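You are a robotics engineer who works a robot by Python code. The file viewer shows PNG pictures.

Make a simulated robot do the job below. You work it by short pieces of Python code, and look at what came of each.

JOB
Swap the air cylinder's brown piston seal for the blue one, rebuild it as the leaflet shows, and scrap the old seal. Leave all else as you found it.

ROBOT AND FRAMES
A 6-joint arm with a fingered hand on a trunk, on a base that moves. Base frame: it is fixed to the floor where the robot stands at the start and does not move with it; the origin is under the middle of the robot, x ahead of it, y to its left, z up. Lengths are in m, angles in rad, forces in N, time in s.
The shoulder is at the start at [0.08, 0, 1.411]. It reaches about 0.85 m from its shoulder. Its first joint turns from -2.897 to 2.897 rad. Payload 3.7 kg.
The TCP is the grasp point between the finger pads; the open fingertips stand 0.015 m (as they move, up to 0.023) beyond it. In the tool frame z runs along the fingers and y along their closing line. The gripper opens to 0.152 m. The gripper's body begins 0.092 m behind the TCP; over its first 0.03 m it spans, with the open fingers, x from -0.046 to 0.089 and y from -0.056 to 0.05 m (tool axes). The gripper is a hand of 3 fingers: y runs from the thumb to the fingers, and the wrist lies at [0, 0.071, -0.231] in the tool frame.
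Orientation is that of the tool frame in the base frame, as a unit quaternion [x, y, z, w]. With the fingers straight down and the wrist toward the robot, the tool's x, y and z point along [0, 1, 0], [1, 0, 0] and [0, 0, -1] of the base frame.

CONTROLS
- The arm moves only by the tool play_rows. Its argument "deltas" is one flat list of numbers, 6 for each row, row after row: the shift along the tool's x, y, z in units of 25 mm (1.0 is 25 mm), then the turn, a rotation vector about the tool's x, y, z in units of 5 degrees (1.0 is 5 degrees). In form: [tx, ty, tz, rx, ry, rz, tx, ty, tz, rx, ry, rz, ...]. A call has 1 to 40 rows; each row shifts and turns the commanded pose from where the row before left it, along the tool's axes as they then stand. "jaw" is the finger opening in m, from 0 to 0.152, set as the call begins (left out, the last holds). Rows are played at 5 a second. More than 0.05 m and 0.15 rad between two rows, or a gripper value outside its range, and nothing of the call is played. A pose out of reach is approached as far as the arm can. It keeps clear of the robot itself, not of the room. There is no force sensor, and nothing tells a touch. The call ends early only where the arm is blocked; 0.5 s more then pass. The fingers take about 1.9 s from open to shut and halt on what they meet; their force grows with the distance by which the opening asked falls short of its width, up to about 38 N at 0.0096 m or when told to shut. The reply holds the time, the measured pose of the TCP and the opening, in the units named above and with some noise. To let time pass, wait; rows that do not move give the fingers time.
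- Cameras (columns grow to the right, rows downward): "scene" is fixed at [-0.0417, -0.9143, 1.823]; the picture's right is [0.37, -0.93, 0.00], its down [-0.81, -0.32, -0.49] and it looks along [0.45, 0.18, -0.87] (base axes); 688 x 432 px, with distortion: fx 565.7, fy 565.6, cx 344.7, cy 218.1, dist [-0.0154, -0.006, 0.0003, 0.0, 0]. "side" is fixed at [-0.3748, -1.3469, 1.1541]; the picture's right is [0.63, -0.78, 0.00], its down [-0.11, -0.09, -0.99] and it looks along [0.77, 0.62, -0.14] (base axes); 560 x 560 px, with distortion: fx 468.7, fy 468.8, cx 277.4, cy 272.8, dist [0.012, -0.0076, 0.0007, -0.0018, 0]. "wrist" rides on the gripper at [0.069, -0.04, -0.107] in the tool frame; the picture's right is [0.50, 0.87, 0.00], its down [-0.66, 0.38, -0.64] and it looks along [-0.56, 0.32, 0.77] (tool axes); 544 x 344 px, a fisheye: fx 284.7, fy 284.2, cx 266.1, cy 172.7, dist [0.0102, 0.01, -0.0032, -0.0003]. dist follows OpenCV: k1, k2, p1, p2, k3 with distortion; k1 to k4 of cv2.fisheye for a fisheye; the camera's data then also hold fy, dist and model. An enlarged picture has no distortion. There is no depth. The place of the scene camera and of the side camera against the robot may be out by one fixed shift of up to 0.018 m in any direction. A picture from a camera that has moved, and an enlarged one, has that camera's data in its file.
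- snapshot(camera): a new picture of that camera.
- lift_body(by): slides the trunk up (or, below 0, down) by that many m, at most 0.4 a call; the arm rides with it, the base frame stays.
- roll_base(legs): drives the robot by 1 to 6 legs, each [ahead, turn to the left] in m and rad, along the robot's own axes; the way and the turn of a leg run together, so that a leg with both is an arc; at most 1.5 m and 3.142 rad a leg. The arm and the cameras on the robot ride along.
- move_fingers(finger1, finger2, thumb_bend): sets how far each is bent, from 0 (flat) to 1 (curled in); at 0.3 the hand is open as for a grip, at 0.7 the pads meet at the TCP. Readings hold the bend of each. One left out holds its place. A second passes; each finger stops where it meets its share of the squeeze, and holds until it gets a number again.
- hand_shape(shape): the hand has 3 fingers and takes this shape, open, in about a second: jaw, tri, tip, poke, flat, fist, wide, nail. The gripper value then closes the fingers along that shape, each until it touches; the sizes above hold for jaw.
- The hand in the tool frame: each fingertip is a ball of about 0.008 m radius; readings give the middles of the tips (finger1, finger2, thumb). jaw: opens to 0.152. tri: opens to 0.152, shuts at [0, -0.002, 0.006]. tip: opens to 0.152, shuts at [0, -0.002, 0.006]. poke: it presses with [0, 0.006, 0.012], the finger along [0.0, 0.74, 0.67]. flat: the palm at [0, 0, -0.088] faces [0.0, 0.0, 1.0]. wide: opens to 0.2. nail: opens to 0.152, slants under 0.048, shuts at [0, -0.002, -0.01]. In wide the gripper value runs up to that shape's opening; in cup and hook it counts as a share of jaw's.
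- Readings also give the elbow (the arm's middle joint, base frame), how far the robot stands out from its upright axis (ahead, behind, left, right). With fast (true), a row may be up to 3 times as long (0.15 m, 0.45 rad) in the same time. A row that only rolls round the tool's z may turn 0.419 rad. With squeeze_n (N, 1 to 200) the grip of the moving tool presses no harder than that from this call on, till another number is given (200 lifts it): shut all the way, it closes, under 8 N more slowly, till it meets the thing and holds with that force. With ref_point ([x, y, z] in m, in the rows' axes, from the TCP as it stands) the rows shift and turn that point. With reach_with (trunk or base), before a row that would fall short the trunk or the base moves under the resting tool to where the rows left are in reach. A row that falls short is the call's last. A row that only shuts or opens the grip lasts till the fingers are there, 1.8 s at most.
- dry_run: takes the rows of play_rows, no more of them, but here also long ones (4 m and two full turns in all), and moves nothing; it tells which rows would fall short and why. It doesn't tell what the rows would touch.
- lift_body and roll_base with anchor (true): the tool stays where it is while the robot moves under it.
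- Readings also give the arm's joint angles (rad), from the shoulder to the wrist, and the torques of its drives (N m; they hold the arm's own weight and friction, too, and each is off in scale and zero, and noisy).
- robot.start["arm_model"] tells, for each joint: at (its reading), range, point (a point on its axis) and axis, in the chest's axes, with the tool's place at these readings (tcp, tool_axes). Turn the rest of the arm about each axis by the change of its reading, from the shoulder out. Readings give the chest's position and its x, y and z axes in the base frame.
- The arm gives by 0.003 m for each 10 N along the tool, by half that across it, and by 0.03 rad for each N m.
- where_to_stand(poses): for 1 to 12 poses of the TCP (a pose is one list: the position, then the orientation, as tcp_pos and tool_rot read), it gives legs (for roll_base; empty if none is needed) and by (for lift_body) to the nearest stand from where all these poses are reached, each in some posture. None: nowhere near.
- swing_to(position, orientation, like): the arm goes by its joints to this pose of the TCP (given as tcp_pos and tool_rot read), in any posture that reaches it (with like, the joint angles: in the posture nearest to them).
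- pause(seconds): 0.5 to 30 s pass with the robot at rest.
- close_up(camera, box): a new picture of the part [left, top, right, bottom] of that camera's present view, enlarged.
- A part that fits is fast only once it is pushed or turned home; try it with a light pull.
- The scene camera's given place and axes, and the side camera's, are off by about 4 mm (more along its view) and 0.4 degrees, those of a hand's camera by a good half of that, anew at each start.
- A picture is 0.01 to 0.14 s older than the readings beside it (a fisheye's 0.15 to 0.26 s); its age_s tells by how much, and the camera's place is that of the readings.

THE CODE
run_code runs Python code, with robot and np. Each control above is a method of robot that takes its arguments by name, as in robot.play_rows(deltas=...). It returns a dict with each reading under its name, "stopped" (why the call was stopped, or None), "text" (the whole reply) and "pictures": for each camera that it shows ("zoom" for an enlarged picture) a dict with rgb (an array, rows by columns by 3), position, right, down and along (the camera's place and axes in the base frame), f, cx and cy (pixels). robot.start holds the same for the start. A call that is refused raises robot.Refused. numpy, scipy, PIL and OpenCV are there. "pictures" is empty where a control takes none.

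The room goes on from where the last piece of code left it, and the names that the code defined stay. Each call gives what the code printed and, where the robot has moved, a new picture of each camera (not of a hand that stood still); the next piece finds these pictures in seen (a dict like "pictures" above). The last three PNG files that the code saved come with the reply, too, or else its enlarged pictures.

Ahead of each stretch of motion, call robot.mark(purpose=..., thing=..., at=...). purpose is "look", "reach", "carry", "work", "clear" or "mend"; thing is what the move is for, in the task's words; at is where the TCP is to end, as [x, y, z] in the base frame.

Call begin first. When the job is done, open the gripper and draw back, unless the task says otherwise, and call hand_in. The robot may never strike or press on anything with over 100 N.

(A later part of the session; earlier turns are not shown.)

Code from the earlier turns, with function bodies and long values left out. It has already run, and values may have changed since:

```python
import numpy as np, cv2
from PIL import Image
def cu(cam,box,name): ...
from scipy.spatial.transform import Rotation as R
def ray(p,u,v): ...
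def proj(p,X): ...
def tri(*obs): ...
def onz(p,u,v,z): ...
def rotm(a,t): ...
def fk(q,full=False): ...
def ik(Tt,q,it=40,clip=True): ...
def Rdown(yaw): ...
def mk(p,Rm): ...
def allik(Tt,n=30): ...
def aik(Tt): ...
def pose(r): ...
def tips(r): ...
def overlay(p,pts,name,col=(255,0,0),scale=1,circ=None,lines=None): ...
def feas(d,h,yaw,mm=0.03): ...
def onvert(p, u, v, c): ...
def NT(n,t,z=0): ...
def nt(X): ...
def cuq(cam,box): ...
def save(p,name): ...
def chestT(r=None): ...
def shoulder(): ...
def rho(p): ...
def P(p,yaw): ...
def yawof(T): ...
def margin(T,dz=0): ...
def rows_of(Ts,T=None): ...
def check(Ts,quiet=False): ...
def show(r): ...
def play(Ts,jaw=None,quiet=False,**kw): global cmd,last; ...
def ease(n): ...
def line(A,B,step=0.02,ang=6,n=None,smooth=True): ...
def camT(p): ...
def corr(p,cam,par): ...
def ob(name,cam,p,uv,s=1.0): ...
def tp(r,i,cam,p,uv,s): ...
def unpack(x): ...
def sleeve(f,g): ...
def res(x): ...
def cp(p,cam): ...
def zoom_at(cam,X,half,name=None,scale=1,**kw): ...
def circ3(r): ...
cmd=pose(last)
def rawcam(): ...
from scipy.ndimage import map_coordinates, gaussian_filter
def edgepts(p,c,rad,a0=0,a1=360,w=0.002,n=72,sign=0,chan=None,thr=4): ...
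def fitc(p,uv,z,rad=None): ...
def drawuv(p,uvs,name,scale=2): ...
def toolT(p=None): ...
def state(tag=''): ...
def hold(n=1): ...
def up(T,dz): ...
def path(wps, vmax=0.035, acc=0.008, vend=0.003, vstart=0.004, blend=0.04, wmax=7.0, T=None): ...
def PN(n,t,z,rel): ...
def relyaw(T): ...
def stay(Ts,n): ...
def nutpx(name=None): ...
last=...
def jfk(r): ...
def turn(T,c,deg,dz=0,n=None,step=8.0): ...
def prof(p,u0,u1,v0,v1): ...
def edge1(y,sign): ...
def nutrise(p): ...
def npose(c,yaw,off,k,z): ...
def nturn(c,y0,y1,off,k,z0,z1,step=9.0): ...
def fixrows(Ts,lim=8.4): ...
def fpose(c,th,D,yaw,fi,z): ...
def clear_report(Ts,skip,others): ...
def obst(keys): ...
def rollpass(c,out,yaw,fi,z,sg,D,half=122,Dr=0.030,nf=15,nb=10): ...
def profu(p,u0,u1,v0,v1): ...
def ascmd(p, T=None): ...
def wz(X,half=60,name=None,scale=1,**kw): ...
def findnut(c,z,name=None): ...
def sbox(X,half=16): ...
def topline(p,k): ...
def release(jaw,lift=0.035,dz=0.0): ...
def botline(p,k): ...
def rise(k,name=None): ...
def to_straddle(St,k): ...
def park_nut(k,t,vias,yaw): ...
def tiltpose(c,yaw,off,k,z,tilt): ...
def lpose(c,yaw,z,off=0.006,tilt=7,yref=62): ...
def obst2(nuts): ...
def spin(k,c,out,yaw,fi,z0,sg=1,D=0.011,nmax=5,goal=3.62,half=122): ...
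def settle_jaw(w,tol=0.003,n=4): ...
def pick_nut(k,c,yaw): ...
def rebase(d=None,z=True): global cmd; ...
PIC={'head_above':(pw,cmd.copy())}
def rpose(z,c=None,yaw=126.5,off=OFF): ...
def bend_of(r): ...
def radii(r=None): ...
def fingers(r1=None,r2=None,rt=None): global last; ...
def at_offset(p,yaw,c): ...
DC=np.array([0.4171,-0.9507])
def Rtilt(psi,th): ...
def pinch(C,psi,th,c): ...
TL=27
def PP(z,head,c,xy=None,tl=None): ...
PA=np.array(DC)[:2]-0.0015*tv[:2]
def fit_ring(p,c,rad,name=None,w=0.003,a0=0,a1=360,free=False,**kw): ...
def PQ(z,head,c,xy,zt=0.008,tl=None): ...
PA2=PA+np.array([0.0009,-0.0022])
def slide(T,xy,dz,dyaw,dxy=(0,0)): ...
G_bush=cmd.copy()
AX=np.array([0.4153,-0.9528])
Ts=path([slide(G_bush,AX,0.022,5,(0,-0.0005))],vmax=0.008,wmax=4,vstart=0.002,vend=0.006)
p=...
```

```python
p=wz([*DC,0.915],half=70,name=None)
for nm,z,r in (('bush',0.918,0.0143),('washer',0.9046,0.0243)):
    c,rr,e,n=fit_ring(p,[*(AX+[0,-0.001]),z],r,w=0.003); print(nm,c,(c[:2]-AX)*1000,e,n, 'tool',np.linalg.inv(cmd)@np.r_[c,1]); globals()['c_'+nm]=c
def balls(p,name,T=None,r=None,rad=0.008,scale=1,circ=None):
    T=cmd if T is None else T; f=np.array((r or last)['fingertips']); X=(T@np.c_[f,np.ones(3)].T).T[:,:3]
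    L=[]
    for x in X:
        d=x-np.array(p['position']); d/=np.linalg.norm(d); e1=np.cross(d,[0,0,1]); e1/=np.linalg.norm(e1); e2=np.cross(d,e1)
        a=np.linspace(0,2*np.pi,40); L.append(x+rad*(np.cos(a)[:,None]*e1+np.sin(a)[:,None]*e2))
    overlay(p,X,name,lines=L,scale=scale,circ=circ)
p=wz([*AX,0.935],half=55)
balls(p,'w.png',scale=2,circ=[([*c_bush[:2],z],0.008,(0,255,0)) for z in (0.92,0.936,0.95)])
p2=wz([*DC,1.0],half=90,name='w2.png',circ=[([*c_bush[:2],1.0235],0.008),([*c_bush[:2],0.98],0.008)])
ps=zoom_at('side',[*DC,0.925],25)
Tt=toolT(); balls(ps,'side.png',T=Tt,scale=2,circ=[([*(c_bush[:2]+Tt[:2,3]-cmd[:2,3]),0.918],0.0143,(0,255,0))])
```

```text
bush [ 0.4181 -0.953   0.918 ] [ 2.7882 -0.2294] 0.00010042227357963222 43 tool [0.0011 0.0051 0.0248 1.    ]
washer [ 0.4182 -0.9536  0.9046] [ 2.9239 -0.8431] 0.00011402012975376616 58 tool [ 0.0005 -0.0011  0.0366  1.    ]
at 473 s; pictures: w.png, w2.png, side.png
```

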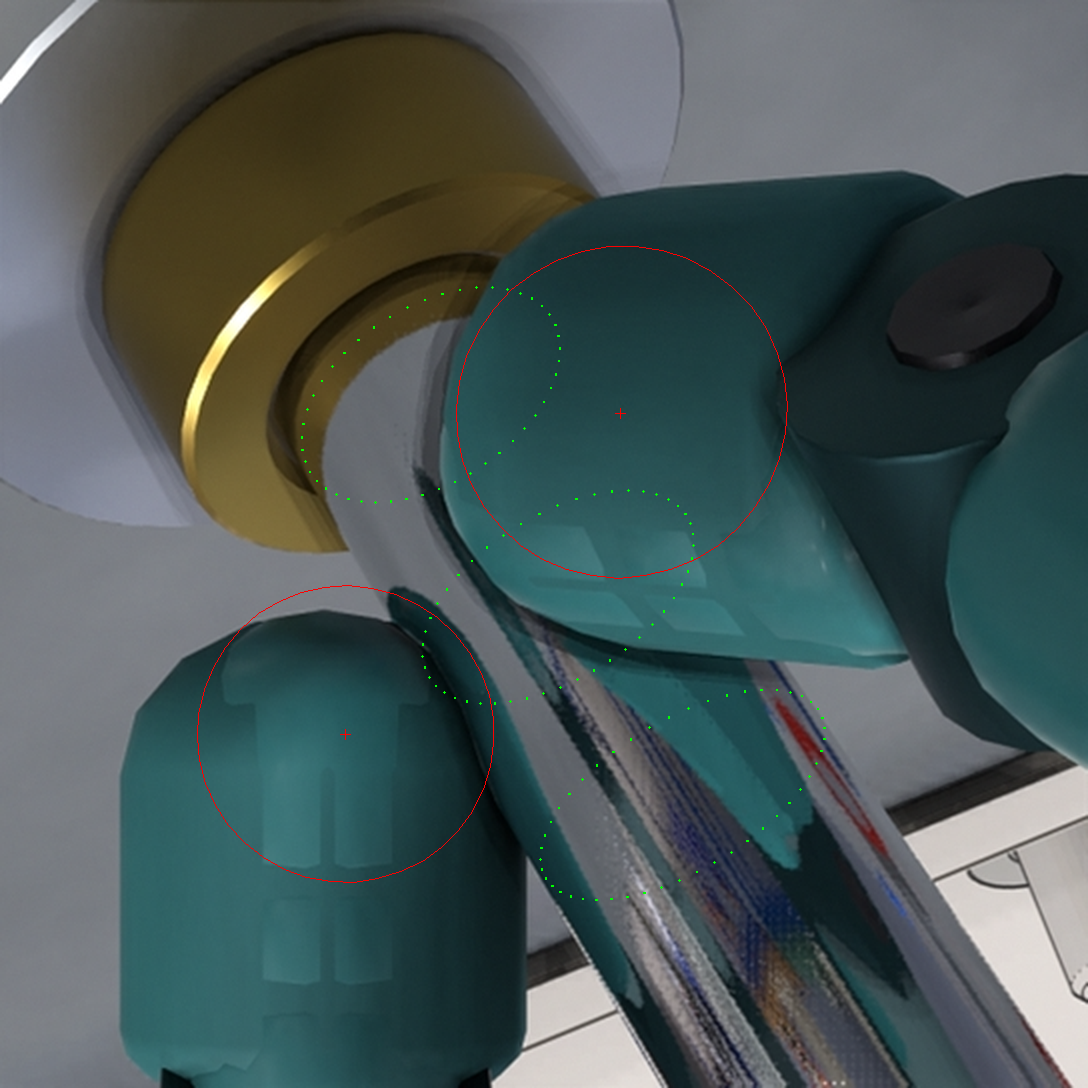

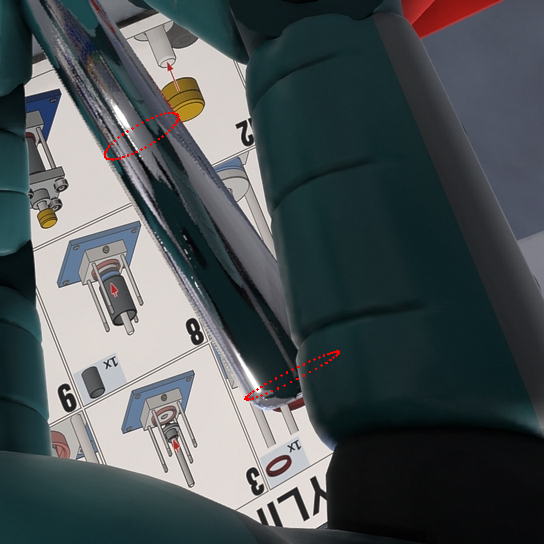

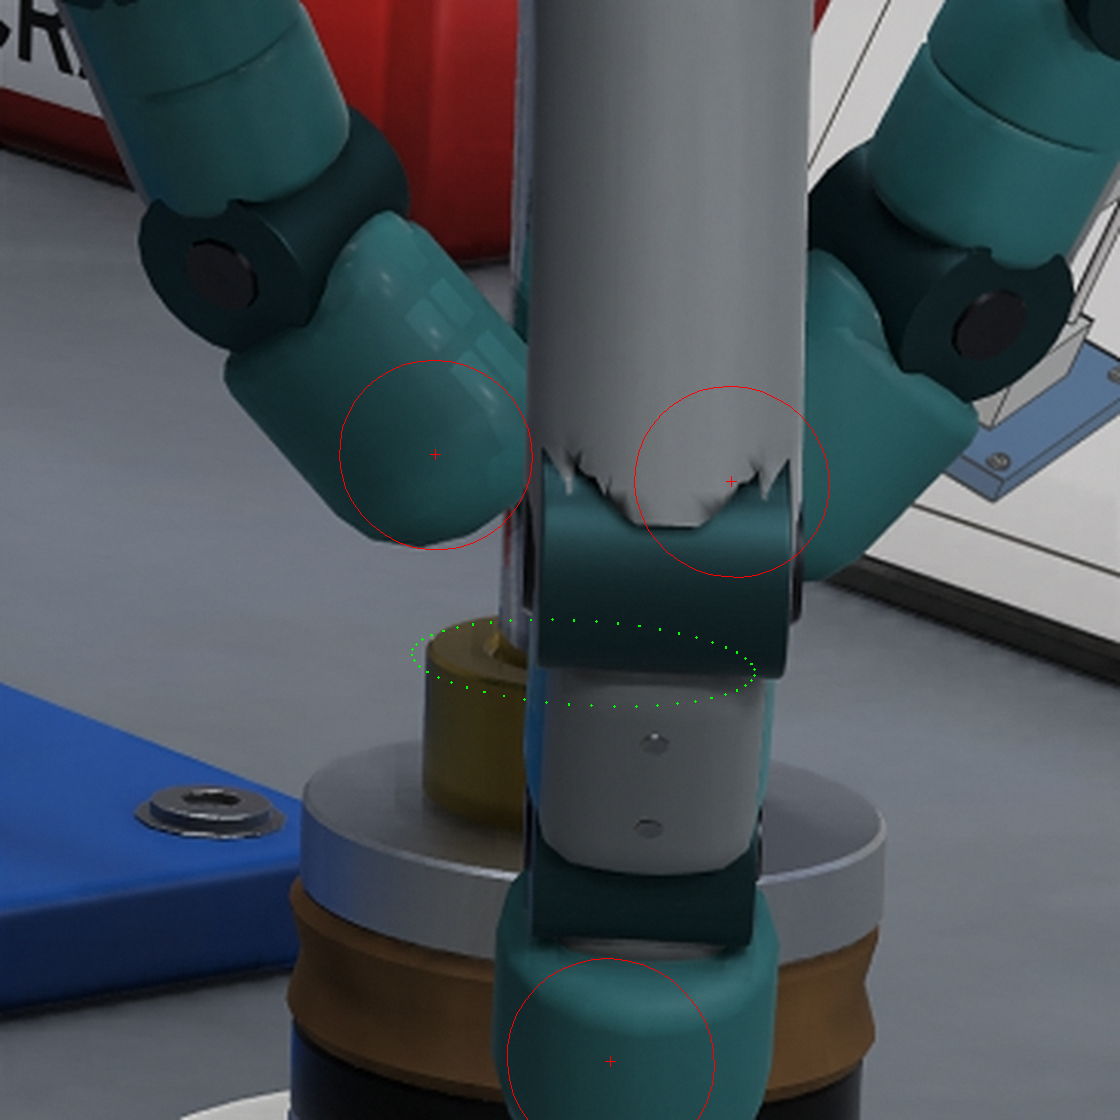

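```python
AX=np.array([0.4179,-0.9530])
robot.mark(purpose='mend',thing='brass bush, pinch it lower',at=list(PQ(0.9125,50,0.0115,AX)[:3,3]))
fingers(r1=0.029,r2=0.029)
Ts=stay(path([PQ(0.9125,50,0.0115,AX)],vmax=0.008,wmax=4),2)
if check(Ts)>0.1:
    play(Ts,squeeze_n=30); state('again'); print(last['fingertips'])
    p=wz([*AX,0.912],half=70,name=None)
    for nm,z,r in (('bush',0.918,0.0143),('washer',0.9046,0.0243)):
        c,rr,e,n=fit_ring(p,[*AX,z],r,w=0.003); print(nm,c,(c[:2]-AX)*1000,e,n, 'tool',np.linalg.inv(cmd)@np.r_[c,1]); globals()['c_'+nm]=c
    balls(p,'w.png',circ=[(c_bush,0.0143),(c_washer,0.0243)],scale=1)
    ps=zoom_at('side',[*DC,0.91],25); Tt=toolT(); balls(ps,'side.png',T=Tt,scale=2); PIC['s0']=ps
```

```text
t 473.9 bend [0.58, 0.59, 0.42] radii [0.0308 0.0293 0.064 ] z [0.0061 0.006  0.0056] None
rows 6 min margin 0.431 at 0 [ 0.5933  0.6821  0.      0.8593 -0.2244 -1.5761 -1.4163] jump 0.03
t 475.2 tcp [ 0.4061 -0.9577  0.9159] yaw 26.90 err mm [0.6 1.5 1.5] deg [-0.18 -0.12  0.29] w 0.0688 bend [0.58, 0.58, 0.42] chest z 1.4553 stop None
again cam-cmd mm [0.7 2.1 0.5] [-0.02 -0.11  0.26] | read-cmd [0.6 1.5 1.5] [-0.18 -0.12  0.29] | grip c [  0.7 -19.8] dia 72.4 tipz [0.0061 0.006  0.0056] tq [0.53, 17.03, -0.26, 4.76, -0.19, -0.21, 0.2]
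[[0.0261, 0.0164, 0.0061], [-0.0264, 0.0151, 0.006], [0.0003, -0.064, 0.0056]]
bush [ 0.4147 -0.953   0.918 ] [-3.1853  0.0369] 0.0004974266293882798 64 tool [0.0015 0.0115 0.0018 1.    ]
washer [ 0.4151 -0.9531  0.9046] [-2.7783 -0.0725] 0.00026596416979174364 51 tool [0.0012 0.0057 0.0139 1.    ]
at 475 s; pictures: scene, wrist, side, w.png, side.png
```

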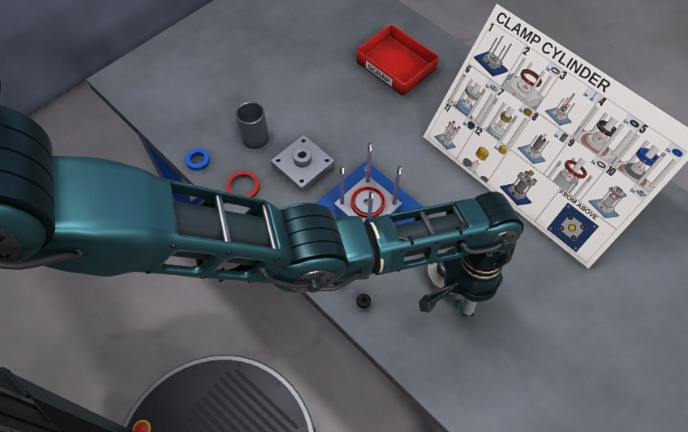

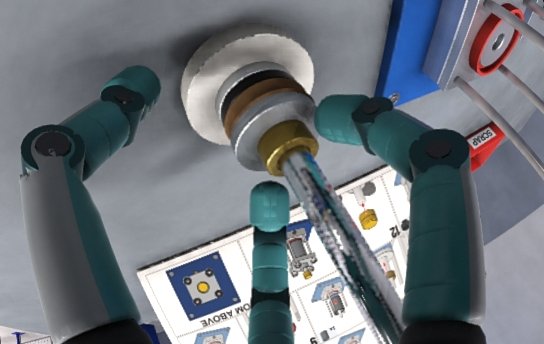

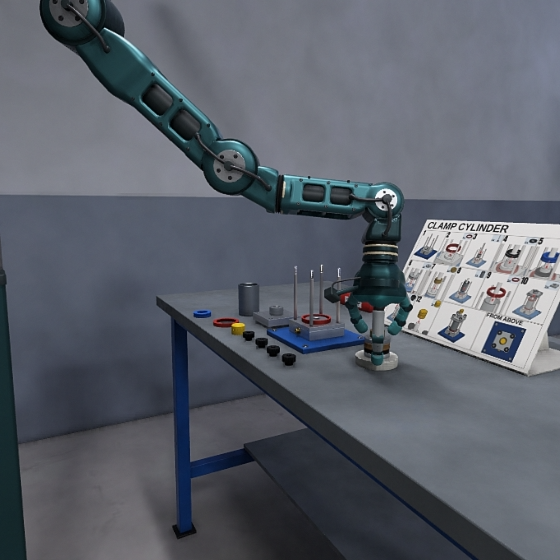

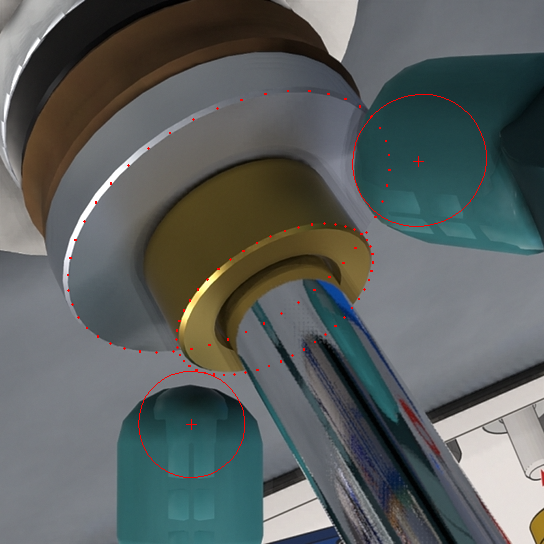

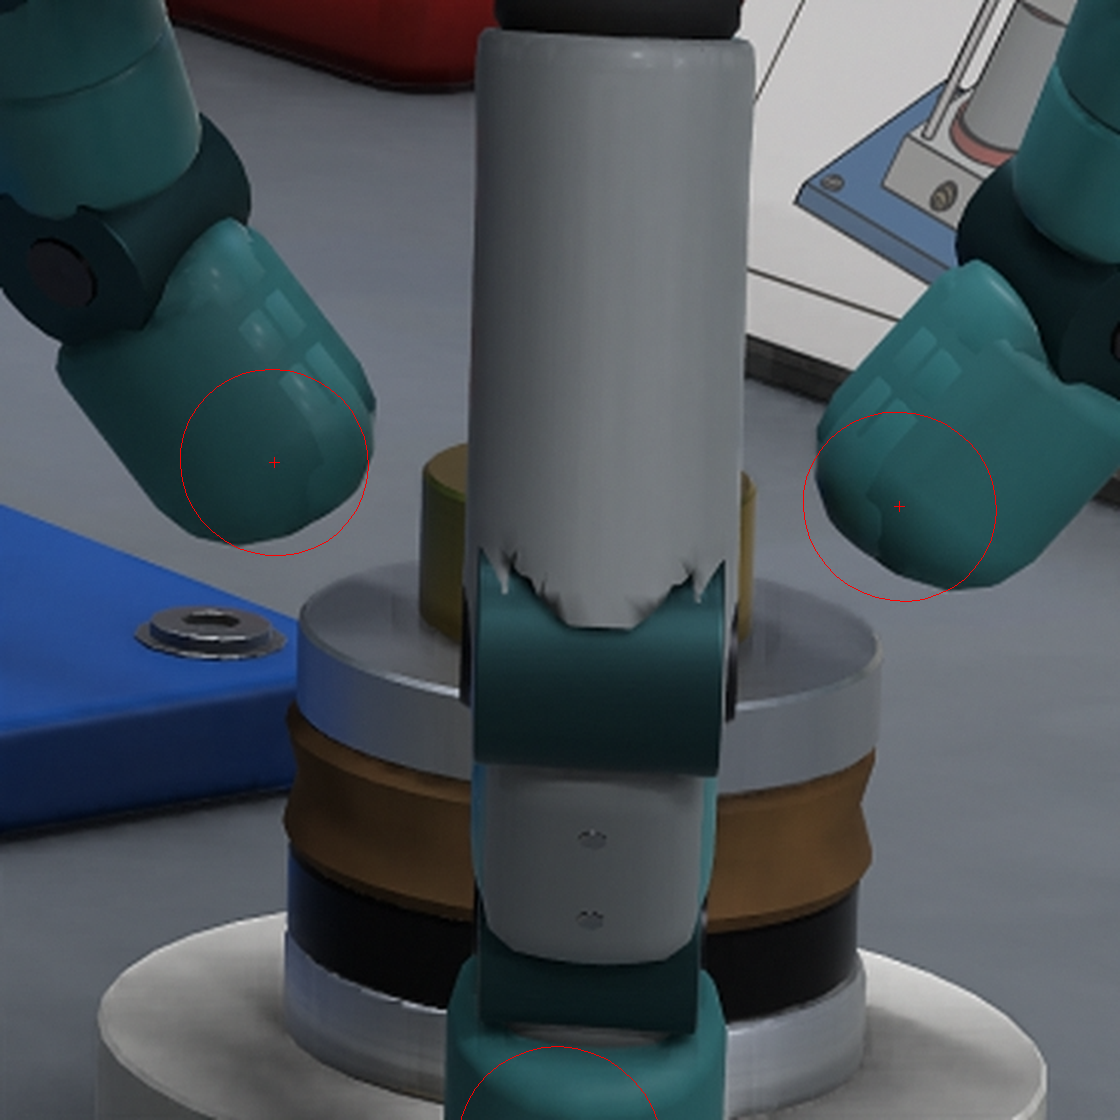

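```python
AX=np.array([0.4168,-0.9535])
play([PQ(0.9107,50,0.0115,AX)],quiet=True)
fingers(r1=0.015,r2=0.015)
print(last['fingertips'],last['joint torques'])
play(hold(2),quiet=True); state('pinched'); print(last['bend'],last['fingertips'])
ps=zoom_at('side',[*DC,0.91],25); Tt=toolT(); balls(ps,'side0.png',T=Tt,scale=2); PIC['s1']=ps
G_bush=cmd.copy()
robot.mark(purpose='work',thing='brass bush, light trial pull',at=list(up(cmd,0.004)[:3,3]))
play([up(cmd,0.002),up(cmd,0.004),up(cmd,0.004)],quiet=True); state('4mm'); print(last['bend'],last['fingertips'])
ps=zoom_at('side',[*DC,0.91],25); Tt=toolT(); balls(ps,'side1.png',T=Tt,scale=2); PIC['s2']=ps
p=wz([*AX,0.912],half=70,name=None); balls(p,'w.png')
```

```text
t 476.7 bend [0.61, 0.62, 0.42] radii [0.0236 0.0215 0.064 ] z [0.0099 0.0096 0.0056] None
[[0.02, 0.0126, 0.0099], [-0.0188, 0.0105, 0.0096], [0.0003, -0.064, 0.0056]] [1.14, 15.38, -0.2, 3.52, -0.28, 0.09, 0.21]
pinched cam-cmd mm [0.2 1.3 2.6] [-0.1  -0.29  0.39] | read-cmd [1.6 1.2 3.8] [-0.2  -0.37  0.26] | grip c [  2.5 -23.7] dia 64.7 tipz [0.0099 0.0096 0.0056] tq [1.35, 14.86, -0.07, 3.55, -0.34, 0.15, 0.29]
[0.61, 0.62, 0.42] [[0.02, 0.0126, 0.0099], [-0.0188, 0.0105, 0.0096], [0.0003, -0.064, 0.0056]]
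4mm cam-cmd mm [ 0.3  2.4 -0.1] [-0.01  0.04  0.27] | read-cmd [0.5 1.1 0.4] [-0.11 -0.01  0.21] | grip c [  2.5 -23.7] dia 64.7 tipz [0.0099 0.0101 0.0056] tq [0.59, 18.42, -0.2, 4.79, -0.03, -0.12, 0.07]
[0.61, 0.62, 0.42] [[0.02, 0.0126, 0.0099], [-0.0192, 0.0103, 0.0101], [0.0003, -0.064, 0.0056]]
at 478 s; pictures: scene, wrist, side, side0.png, side1.png, w.png
```

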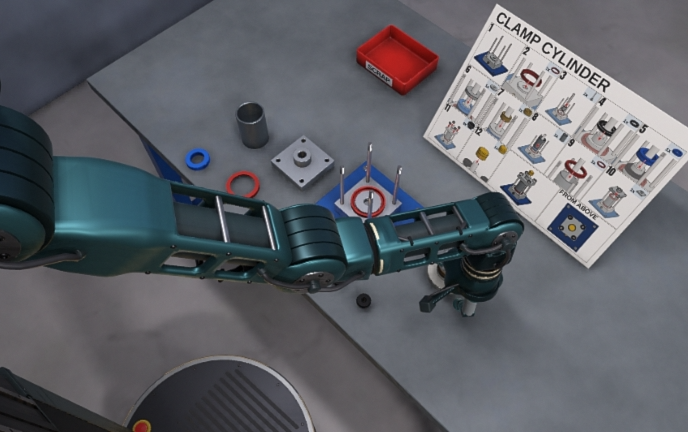

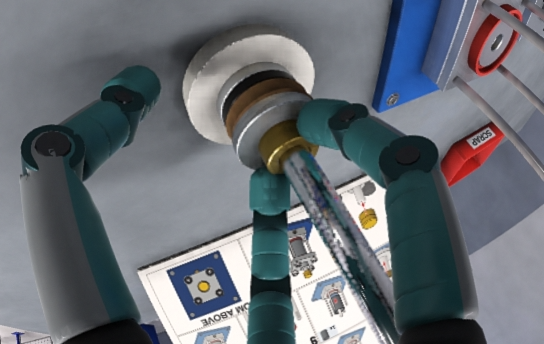

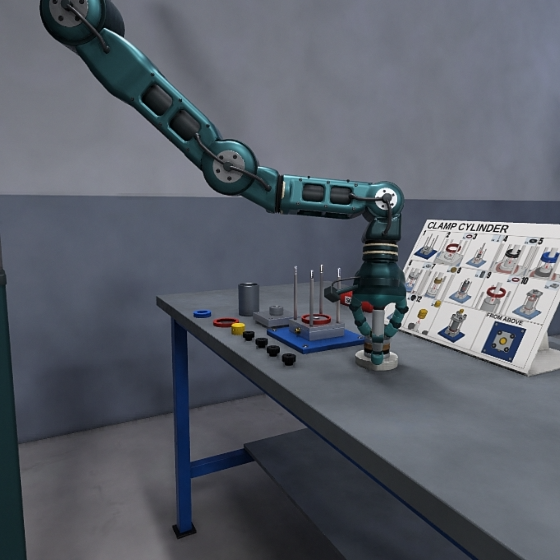

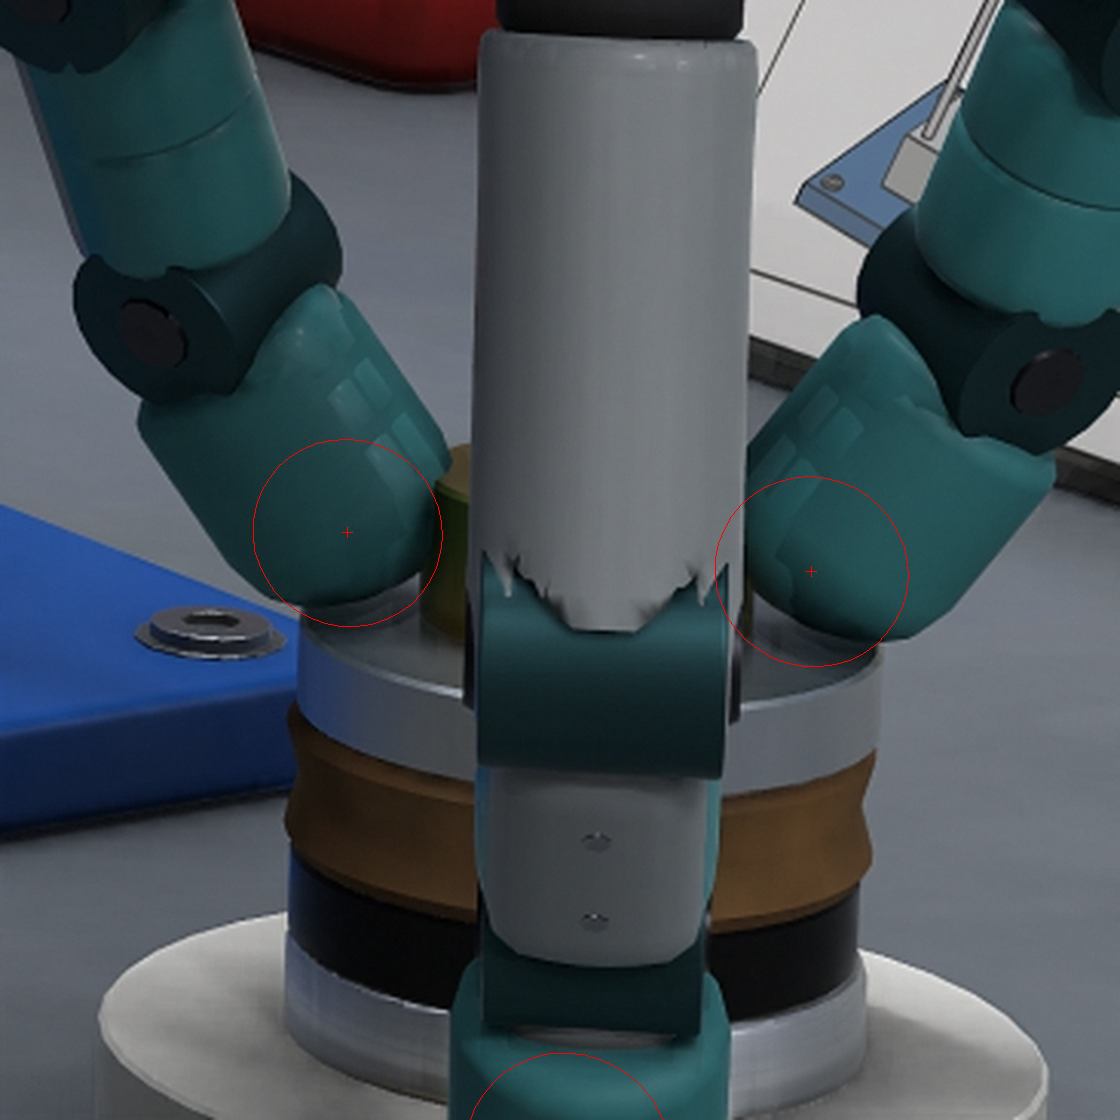

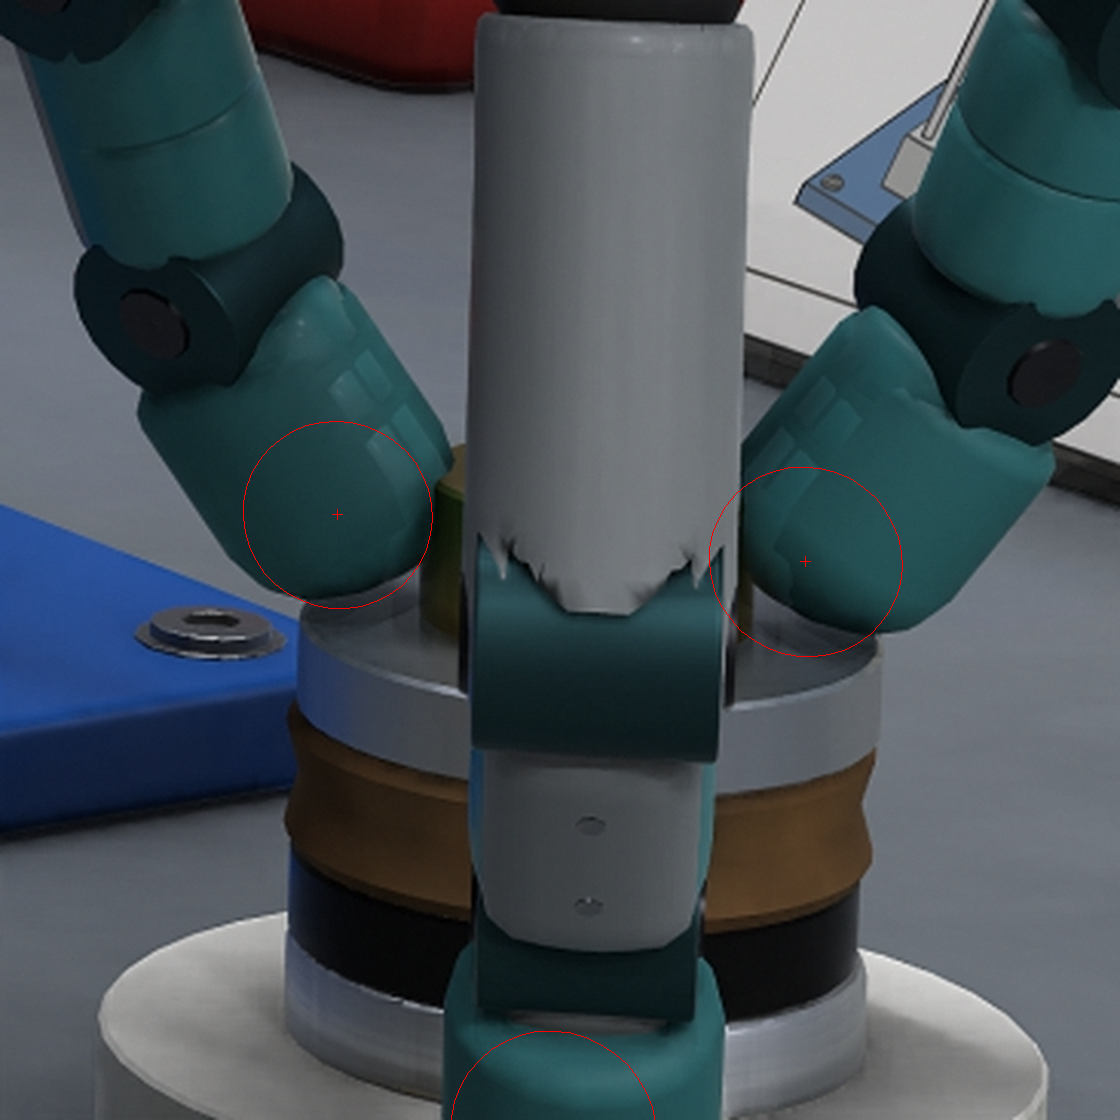

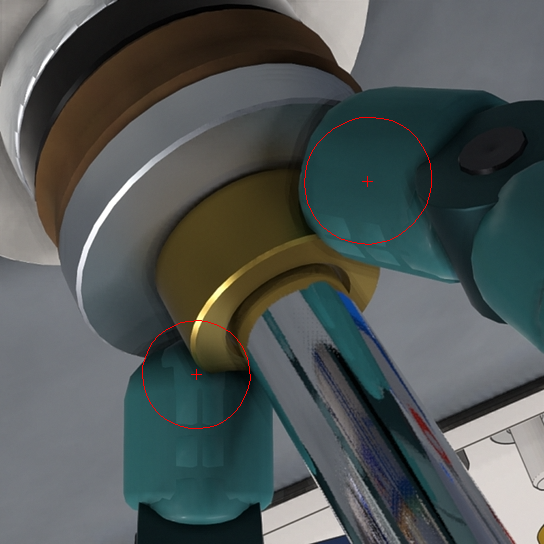

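```python
play([up(cmd,0.0015),up(cmd,0.003),up(cmd,0.003)],quiet=True); state('7mm'); print(last['bend'],last['fingertips'])
ps=zoom_at('side',[*DC,0.91],25); Tt=toolT(); balls(ps,'side1.png',T=Tt,scale=2); PIC['s3']=ps
p=wz([*AX,0.912],half=70,name=None); balls(p,'w.png')
```

```text
7mm cam-cmd mm [-1.1  0.3 -1.5] [-0.04  0.02  0.2 ] | read-cmd [ 0.7  1.1 -0.3] [-0.11 -0.01  0.21] | grip c [  2.5 -23.7] dia 64.7 tipz [0.0099 0.0101 0.0056] tq [1.01, 19.53, -0.33, 5.24, -0.06, -0.16, 0.12]
[0.61, 0.62, 0.42] [[0.02, 0.0126, 0.0099], [-0.0192, 0.0103, 0.0101], [0.0003, -0.064, 0.0056]]
at 479 s; pictures: scene, wrist, side, side1.png, w.png
```

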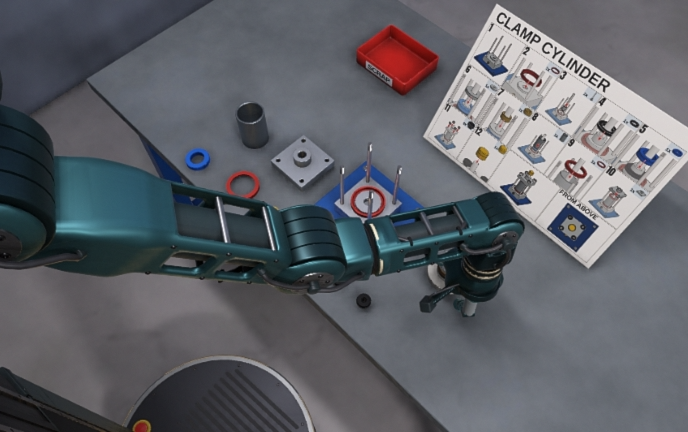

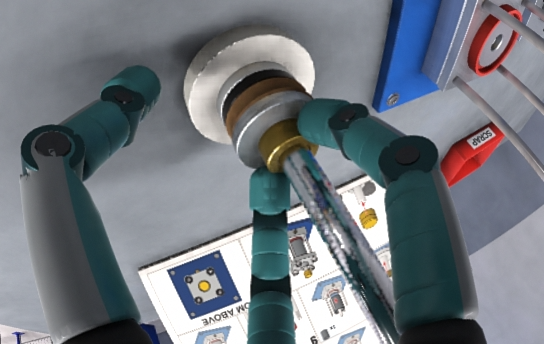

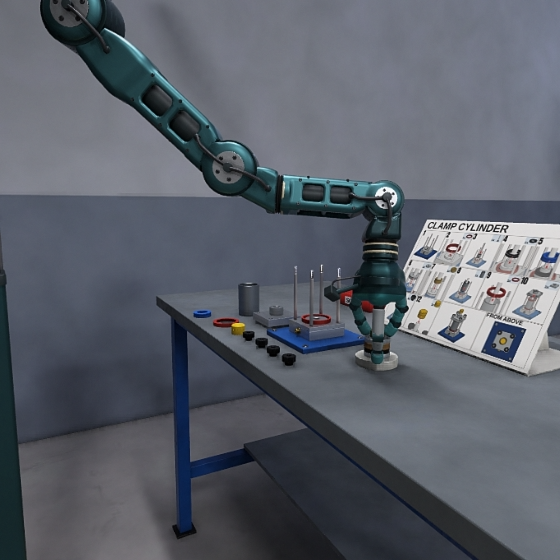

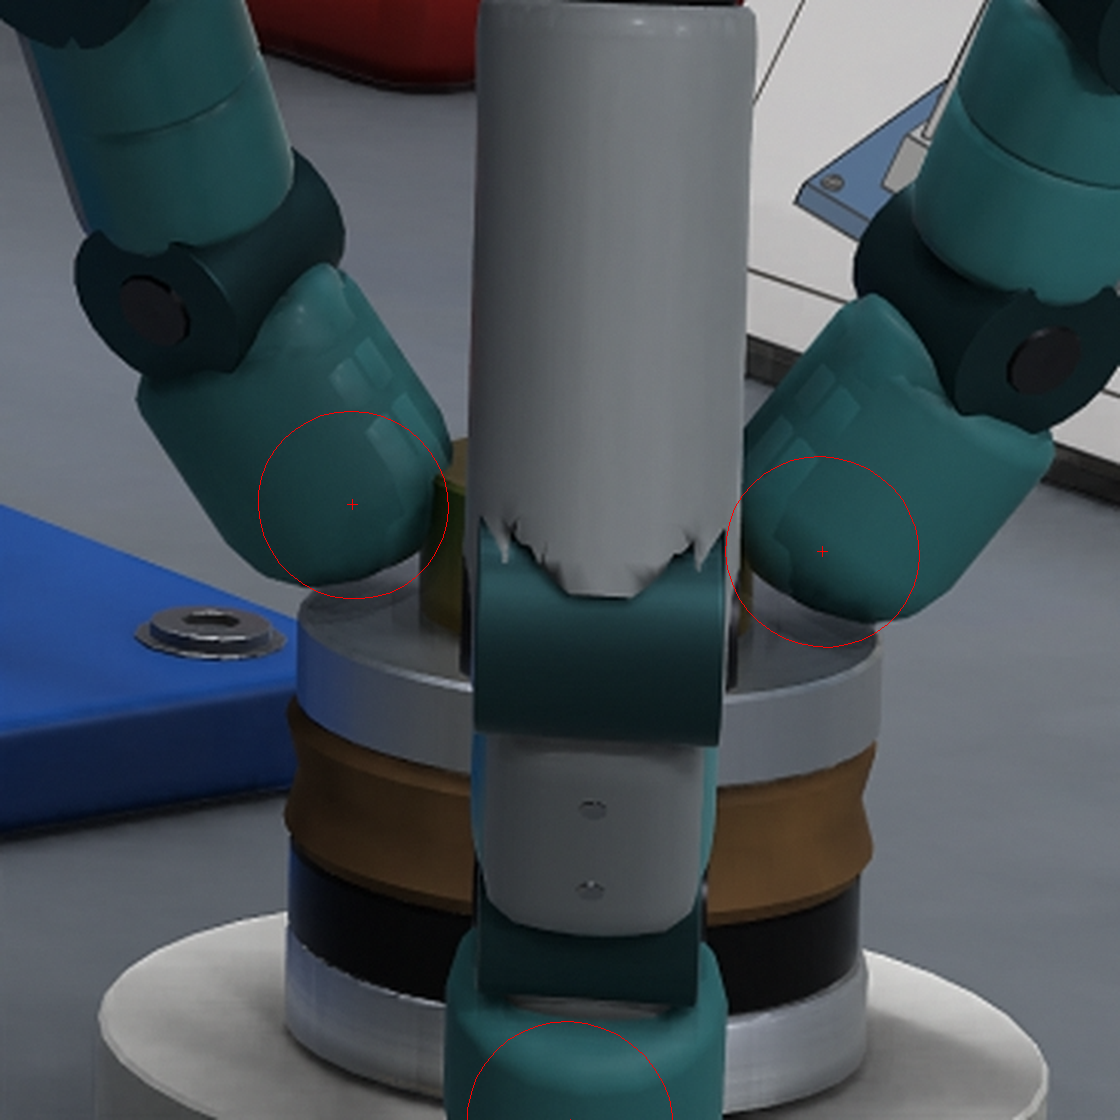

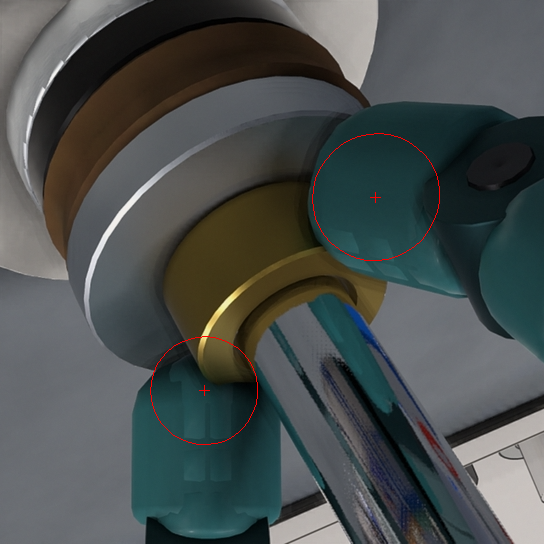

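```python
def edge_u(p,v0,v1,u0,u1):
    im=gaussian_filter(p['rgb'].astype(float),(0,0.8,0))[v0:v1,u0:u1].mean(0); g=np.linalg.norm(np.gradient(im,axis=0),axis=1); i=int(np.argmax(g[1:-1]))+1
    return u0+i+0.5*(g[i-1]-g[i+1])/(g[i-1]-2*g[i]+g[i+1])
def edge_v(p,u0,u1,v0,v1):
    im=gaussian_filter(p['rgb'].astype(float),(0.8,0,0))[v0:v1,u0:u1].mean(1); g=np.linalg.norm(np.gradient(im,axis=0),axis=1); i=int(np.argmax(g[1:-1]))+1
    return v0+i+0.5*(g[i-1]-g[i+1])/(g[i-1]-2*g[i]+g[i+1])
for k in ('s0','s1','s2','s3'):
    p=PIC[k]
    print(k,'bushL %.2f'%edge_u(p,294,304,203,218),'washL %.2f'%edge_u(p,333,345,143,156),'washR %.2f'%edge_u(p,340,360,433,447),'sealR %.2f'%edge_u(p,420,428,429,443),'flangeL %.2f'%edge_u(p,490,505,136,149),'discL %.2f'%edge_u(p,505,520,43,56),'| z: bushtop %.2f'%edge_v(p,229,233,214,228),'wash/seal %.2f'%edge_v(p,200,215,375,395),'seal/black %.2f'%edge_v(p,380,395,452,472),'black/flange %.2f'%edge_v(p,380,395,492,514))
ims=[Image.fromarray(PIC[k]['rgb']).crop((130,190,260,560)).resize((390,1110),Image.LANCZOS) for k in ('s0','s1','s3')]
W=Image.new('RGB',(1170,1110)); [W.paste(im,(390*i,0)) for i,im in enumerate(ims)]; W.save('cmp.png')
z=cuq('wrist',[255,130,325,200]); save(z,'w.png')
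```

```text
s0 bushL 208.97 washL 147.88 washR 439.78 sealR 435.15 flangeL 141.29 discL 49.47 | z: bushtop 221.39 wash/seal 383.76 seal/black 461.07 black/flange 508.10
s1 bushL 209.36 washL 148.07 washR 439.98 sealR 435.38 flangeL 141.68 discL 49.80 | z: bushtop 221.74 wash/seal 383.92 seal/black 461.46 black/flange 508.50
s2 bushL 209.34 washL 148.06 washR 440.13 sealR 435.40 flangeL 141.69 discL 49.89 | z: bushtop 221.48 wash/seal 383.35 seal/black 461.02 black/flange 508.06
s3 bushL 209.12 washL 147.78 washR 440.03 sealR 435.79 flangeL 141.93 discL 49.78 | z: bushtop 218.66 wash/seal 380.12 seal/black 457.77 black/flange 504.59
at 479 s; pictures: cmp.png, w.png
```

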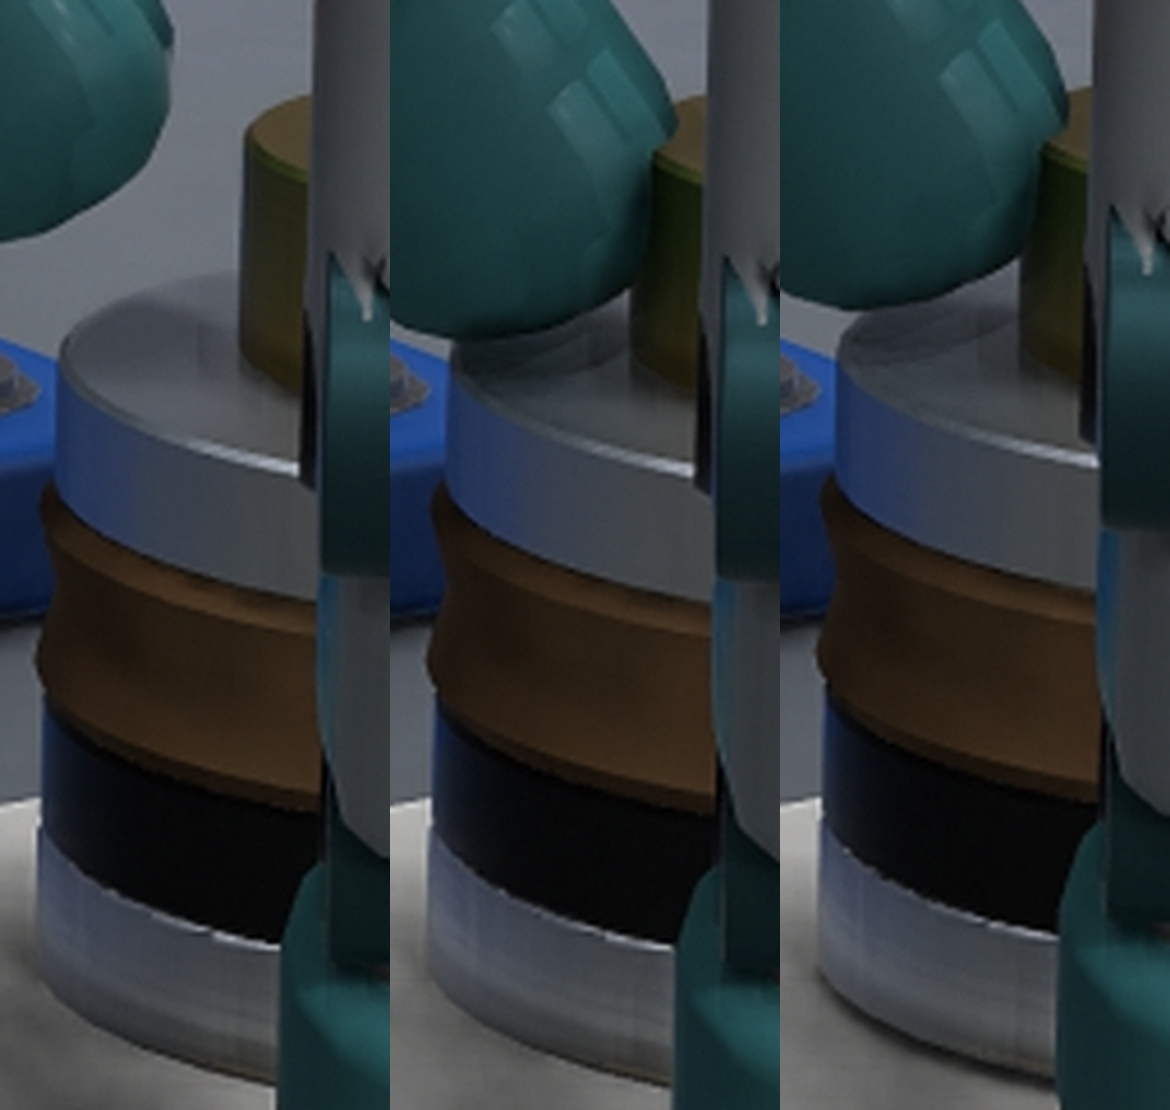

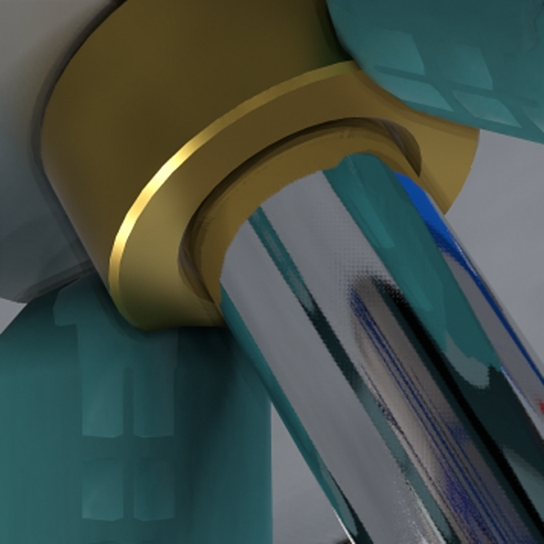

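```python
p=ascmd(cuq('wrist',[250,115,340,205])); PIC['bushzoom']=p
c=np.array([*c_bush[:2],0.918])
# free fit of the outer top edge and of the chamfer edge
uv=edgepts(p,c,0.0143,w=0.0025,n=120); x,e=fitc(p,uv,0.918); print('outer',x,e)
c=np.r_[x[:2],0.918]
uv=edgepts(p,c,x[2],w=0.0007,n=160); x,e=fitc(p,uv,0.918); print('outer',x,e); c=np.r_[x[:2],0.918]; ro=x[2]
uv2=edgepts(p,c,0.0094,w=0.0008,n=160); x2,e2=fitc(p,uv2,0.918); print('chamfer',x2,e2)
# rod silhouettes
o=np.array(p['position']); d=c[:2]-o[:2]; D=np.linalg.norm(d); d/=D; e_=np.array([d[1],-d[0]])
im=gaussian_filter(p['rgb'].astype(float),(0.7,0.7,0))
for z in (0.921,0.924,0.927,0.930,0.934,0.938):
    out=[]
    for sg in (-1,1):
        s=sg*0.008+np.linspace(-0.0015,0.0015,61); X=np.c_[c[:2]+s[:,None]*e_,np.full(61,z)]; u=proj(p,X)
        v=np.stack([map_coordinates(im[...,k],[u[:,1],u[:,0]],order=1) for k in range(3)],1); g=np.linalg.norm(np.gradient(v,axis=0),axis=1)
        out.append(s[np.argmax(g)])
    print(z,np.round(np.array(out)*1000,2),'centre %.2f'%(500*sum(out)))
overlay(p,None,'w.png',scale=2,circ=[(c,ro),(np.r_[x2[:2],0.918],x2[2],(0,255,0))],lines=[np.array([[*(c[:2]+sg*0.008*e_),z] for z in (0.918,0.95)]) for sg in (-1,1)])
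```

```text
outer [ 0.4173 -0.9539  0.0137] 0.000922298650346676
outer [ 0.4176 -0.9541  0.0135] 0.0003006438487981799
chamfer [ 0.4188 -0.9539  0.0091] 0.0002718917702281415
0.921 [-9.2   7.15] centre -1.02
0.924 [-9.   7.2] centre -0.90
0.927 [-8.95  7.  ] centre -0.97
0.93 [-8.65  6.8 ] centre -0.92
0.934 [-8.45  7.15] centre -0.65
0.938 [-8.75  7.15] centre -0.80
at 479 s; pictures: w.png
```

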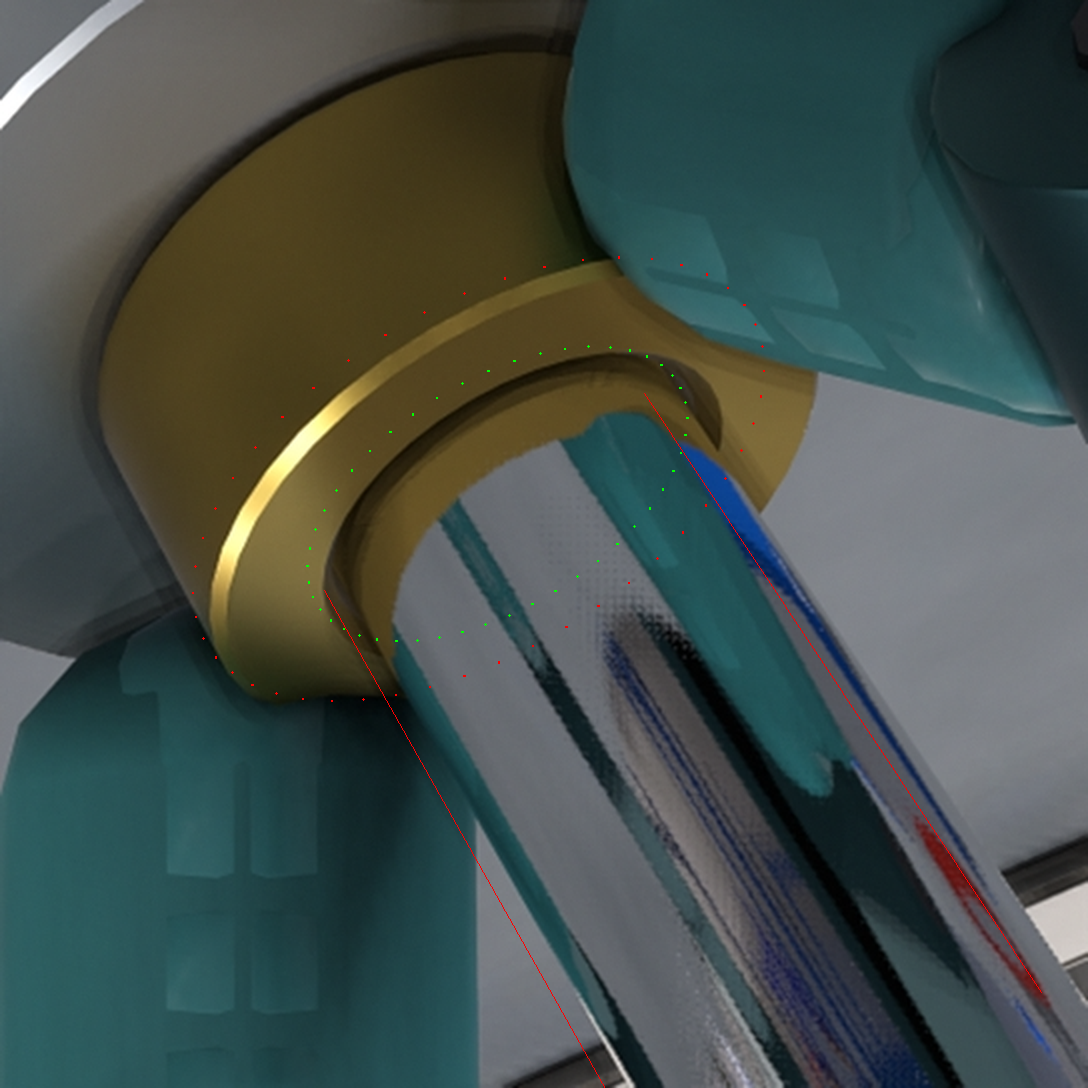

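```python
p=PIC['bushzoom']
ch=np.array([(324,580),(340,520),(400,452),(500,388),(600,355),(660,356),(705,390),(721,440),(335,625),(375,665)])/2-0.25
x2,e=fitc(p,ch,0.918); print(x2,e); c=np.r_[x2[:2],0.918]
uv2=edgepts(p,c,x2[2],w=0.0004,n=160); x2,e2=fitc(p,uv2,0.918); print('chamfer',x2,e2); c=np.r_[x2[:2],0.918]
for u,v in np.array([(104,440),(215,645),(816,400),(398,690),(560,960),(636,1085),(762,512),(900,715),(1085,995)])/2-0.25: print((u,v),onvert(p,u,v,c))
o=np.array(p['position']); d=c[:2]-o[:2]; D=np.linalg.norm(d); d/=D; e_=np.array([d[1],-d[0]])
im=gaussian_filter(p['rgb'].astype(float),(0.7,0.7,0))
for z in (0.921,0.924,0.927,0.930,0.934,0.938,0.942):
    out=[]
    for sg in (-1,1):
        s=sg*0.008+np.linspace(-0.001,0.001,81); X=np.c_[c[:2]+s[:,None]*e_,np.full(81,z)]; u=proj(p,X)
        v=np.stack([map_coordinates(im[...,k],[u[:,1],u[:,0]],order=1) for k in range(3)],1); g=np.linalg.norm(np.gradient(v,axis=0),axis=1)
        out.append(s[np.argmax(g)])
    print(z,np.round(np.array(out)*1000,2),'centre %.2f'%(500*sum(out)))
overlay(p,None,'w.png',scale=2,circ=[(c,0.0143),(c,x2[2],(0,255,0))],lines=[np.array([[*(c[:2]+sg*0.008*e_),z] for z in (0.918,0.95)]) for sg in (-1,1)])
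```

```text
[ 0.4209 -0.9536  0.0097] 0.00010617912428069129
chamfer [ 0.4208 -0.9535  0.0097] 4.170687310528932e-05
(np.float64(51.75), np.float64(219.75)) (0.0147, 0.9037)
(np.float64(107.25), np.float64(322.25)) (0.0146, 0.9165)
(np.float64(407.75), np.float64(199.75)) (-0.013, 0.9217)
(np.float64(198.75), np.float64(344.75)) (0.0086, 0.9226)
(np.float64(279.75), np.float64(479.75)) (0.0083, 0.9375)
(np.float64(317.75), np.float64(542.25)) (0.0082, 0.9438)
(np.float64(380.75), np.float64(255.75)) (-0.0085, 0.9245)
(np.float64(449.75), np.float64(357.25)) (-0.0085, 0.9359)
(np.float64(542.25), np.float64(497.25)) (-0.0084, 0.95)
0.921 [-8.05  7.32] centre -0.36
0.924 [-8.08  7.35] centre -0.36
0.927 [-7.88  7.35] centre -0.26
0.93 [-8.18  8.43] centre 0.13
0.934 [-7.95  8.43] centre 0.24
0.938 [-7.85  7.28] centre -0.29
0.942 [-7.82  8.25] centre 0.21
at 479 s; pictures: w.png
```

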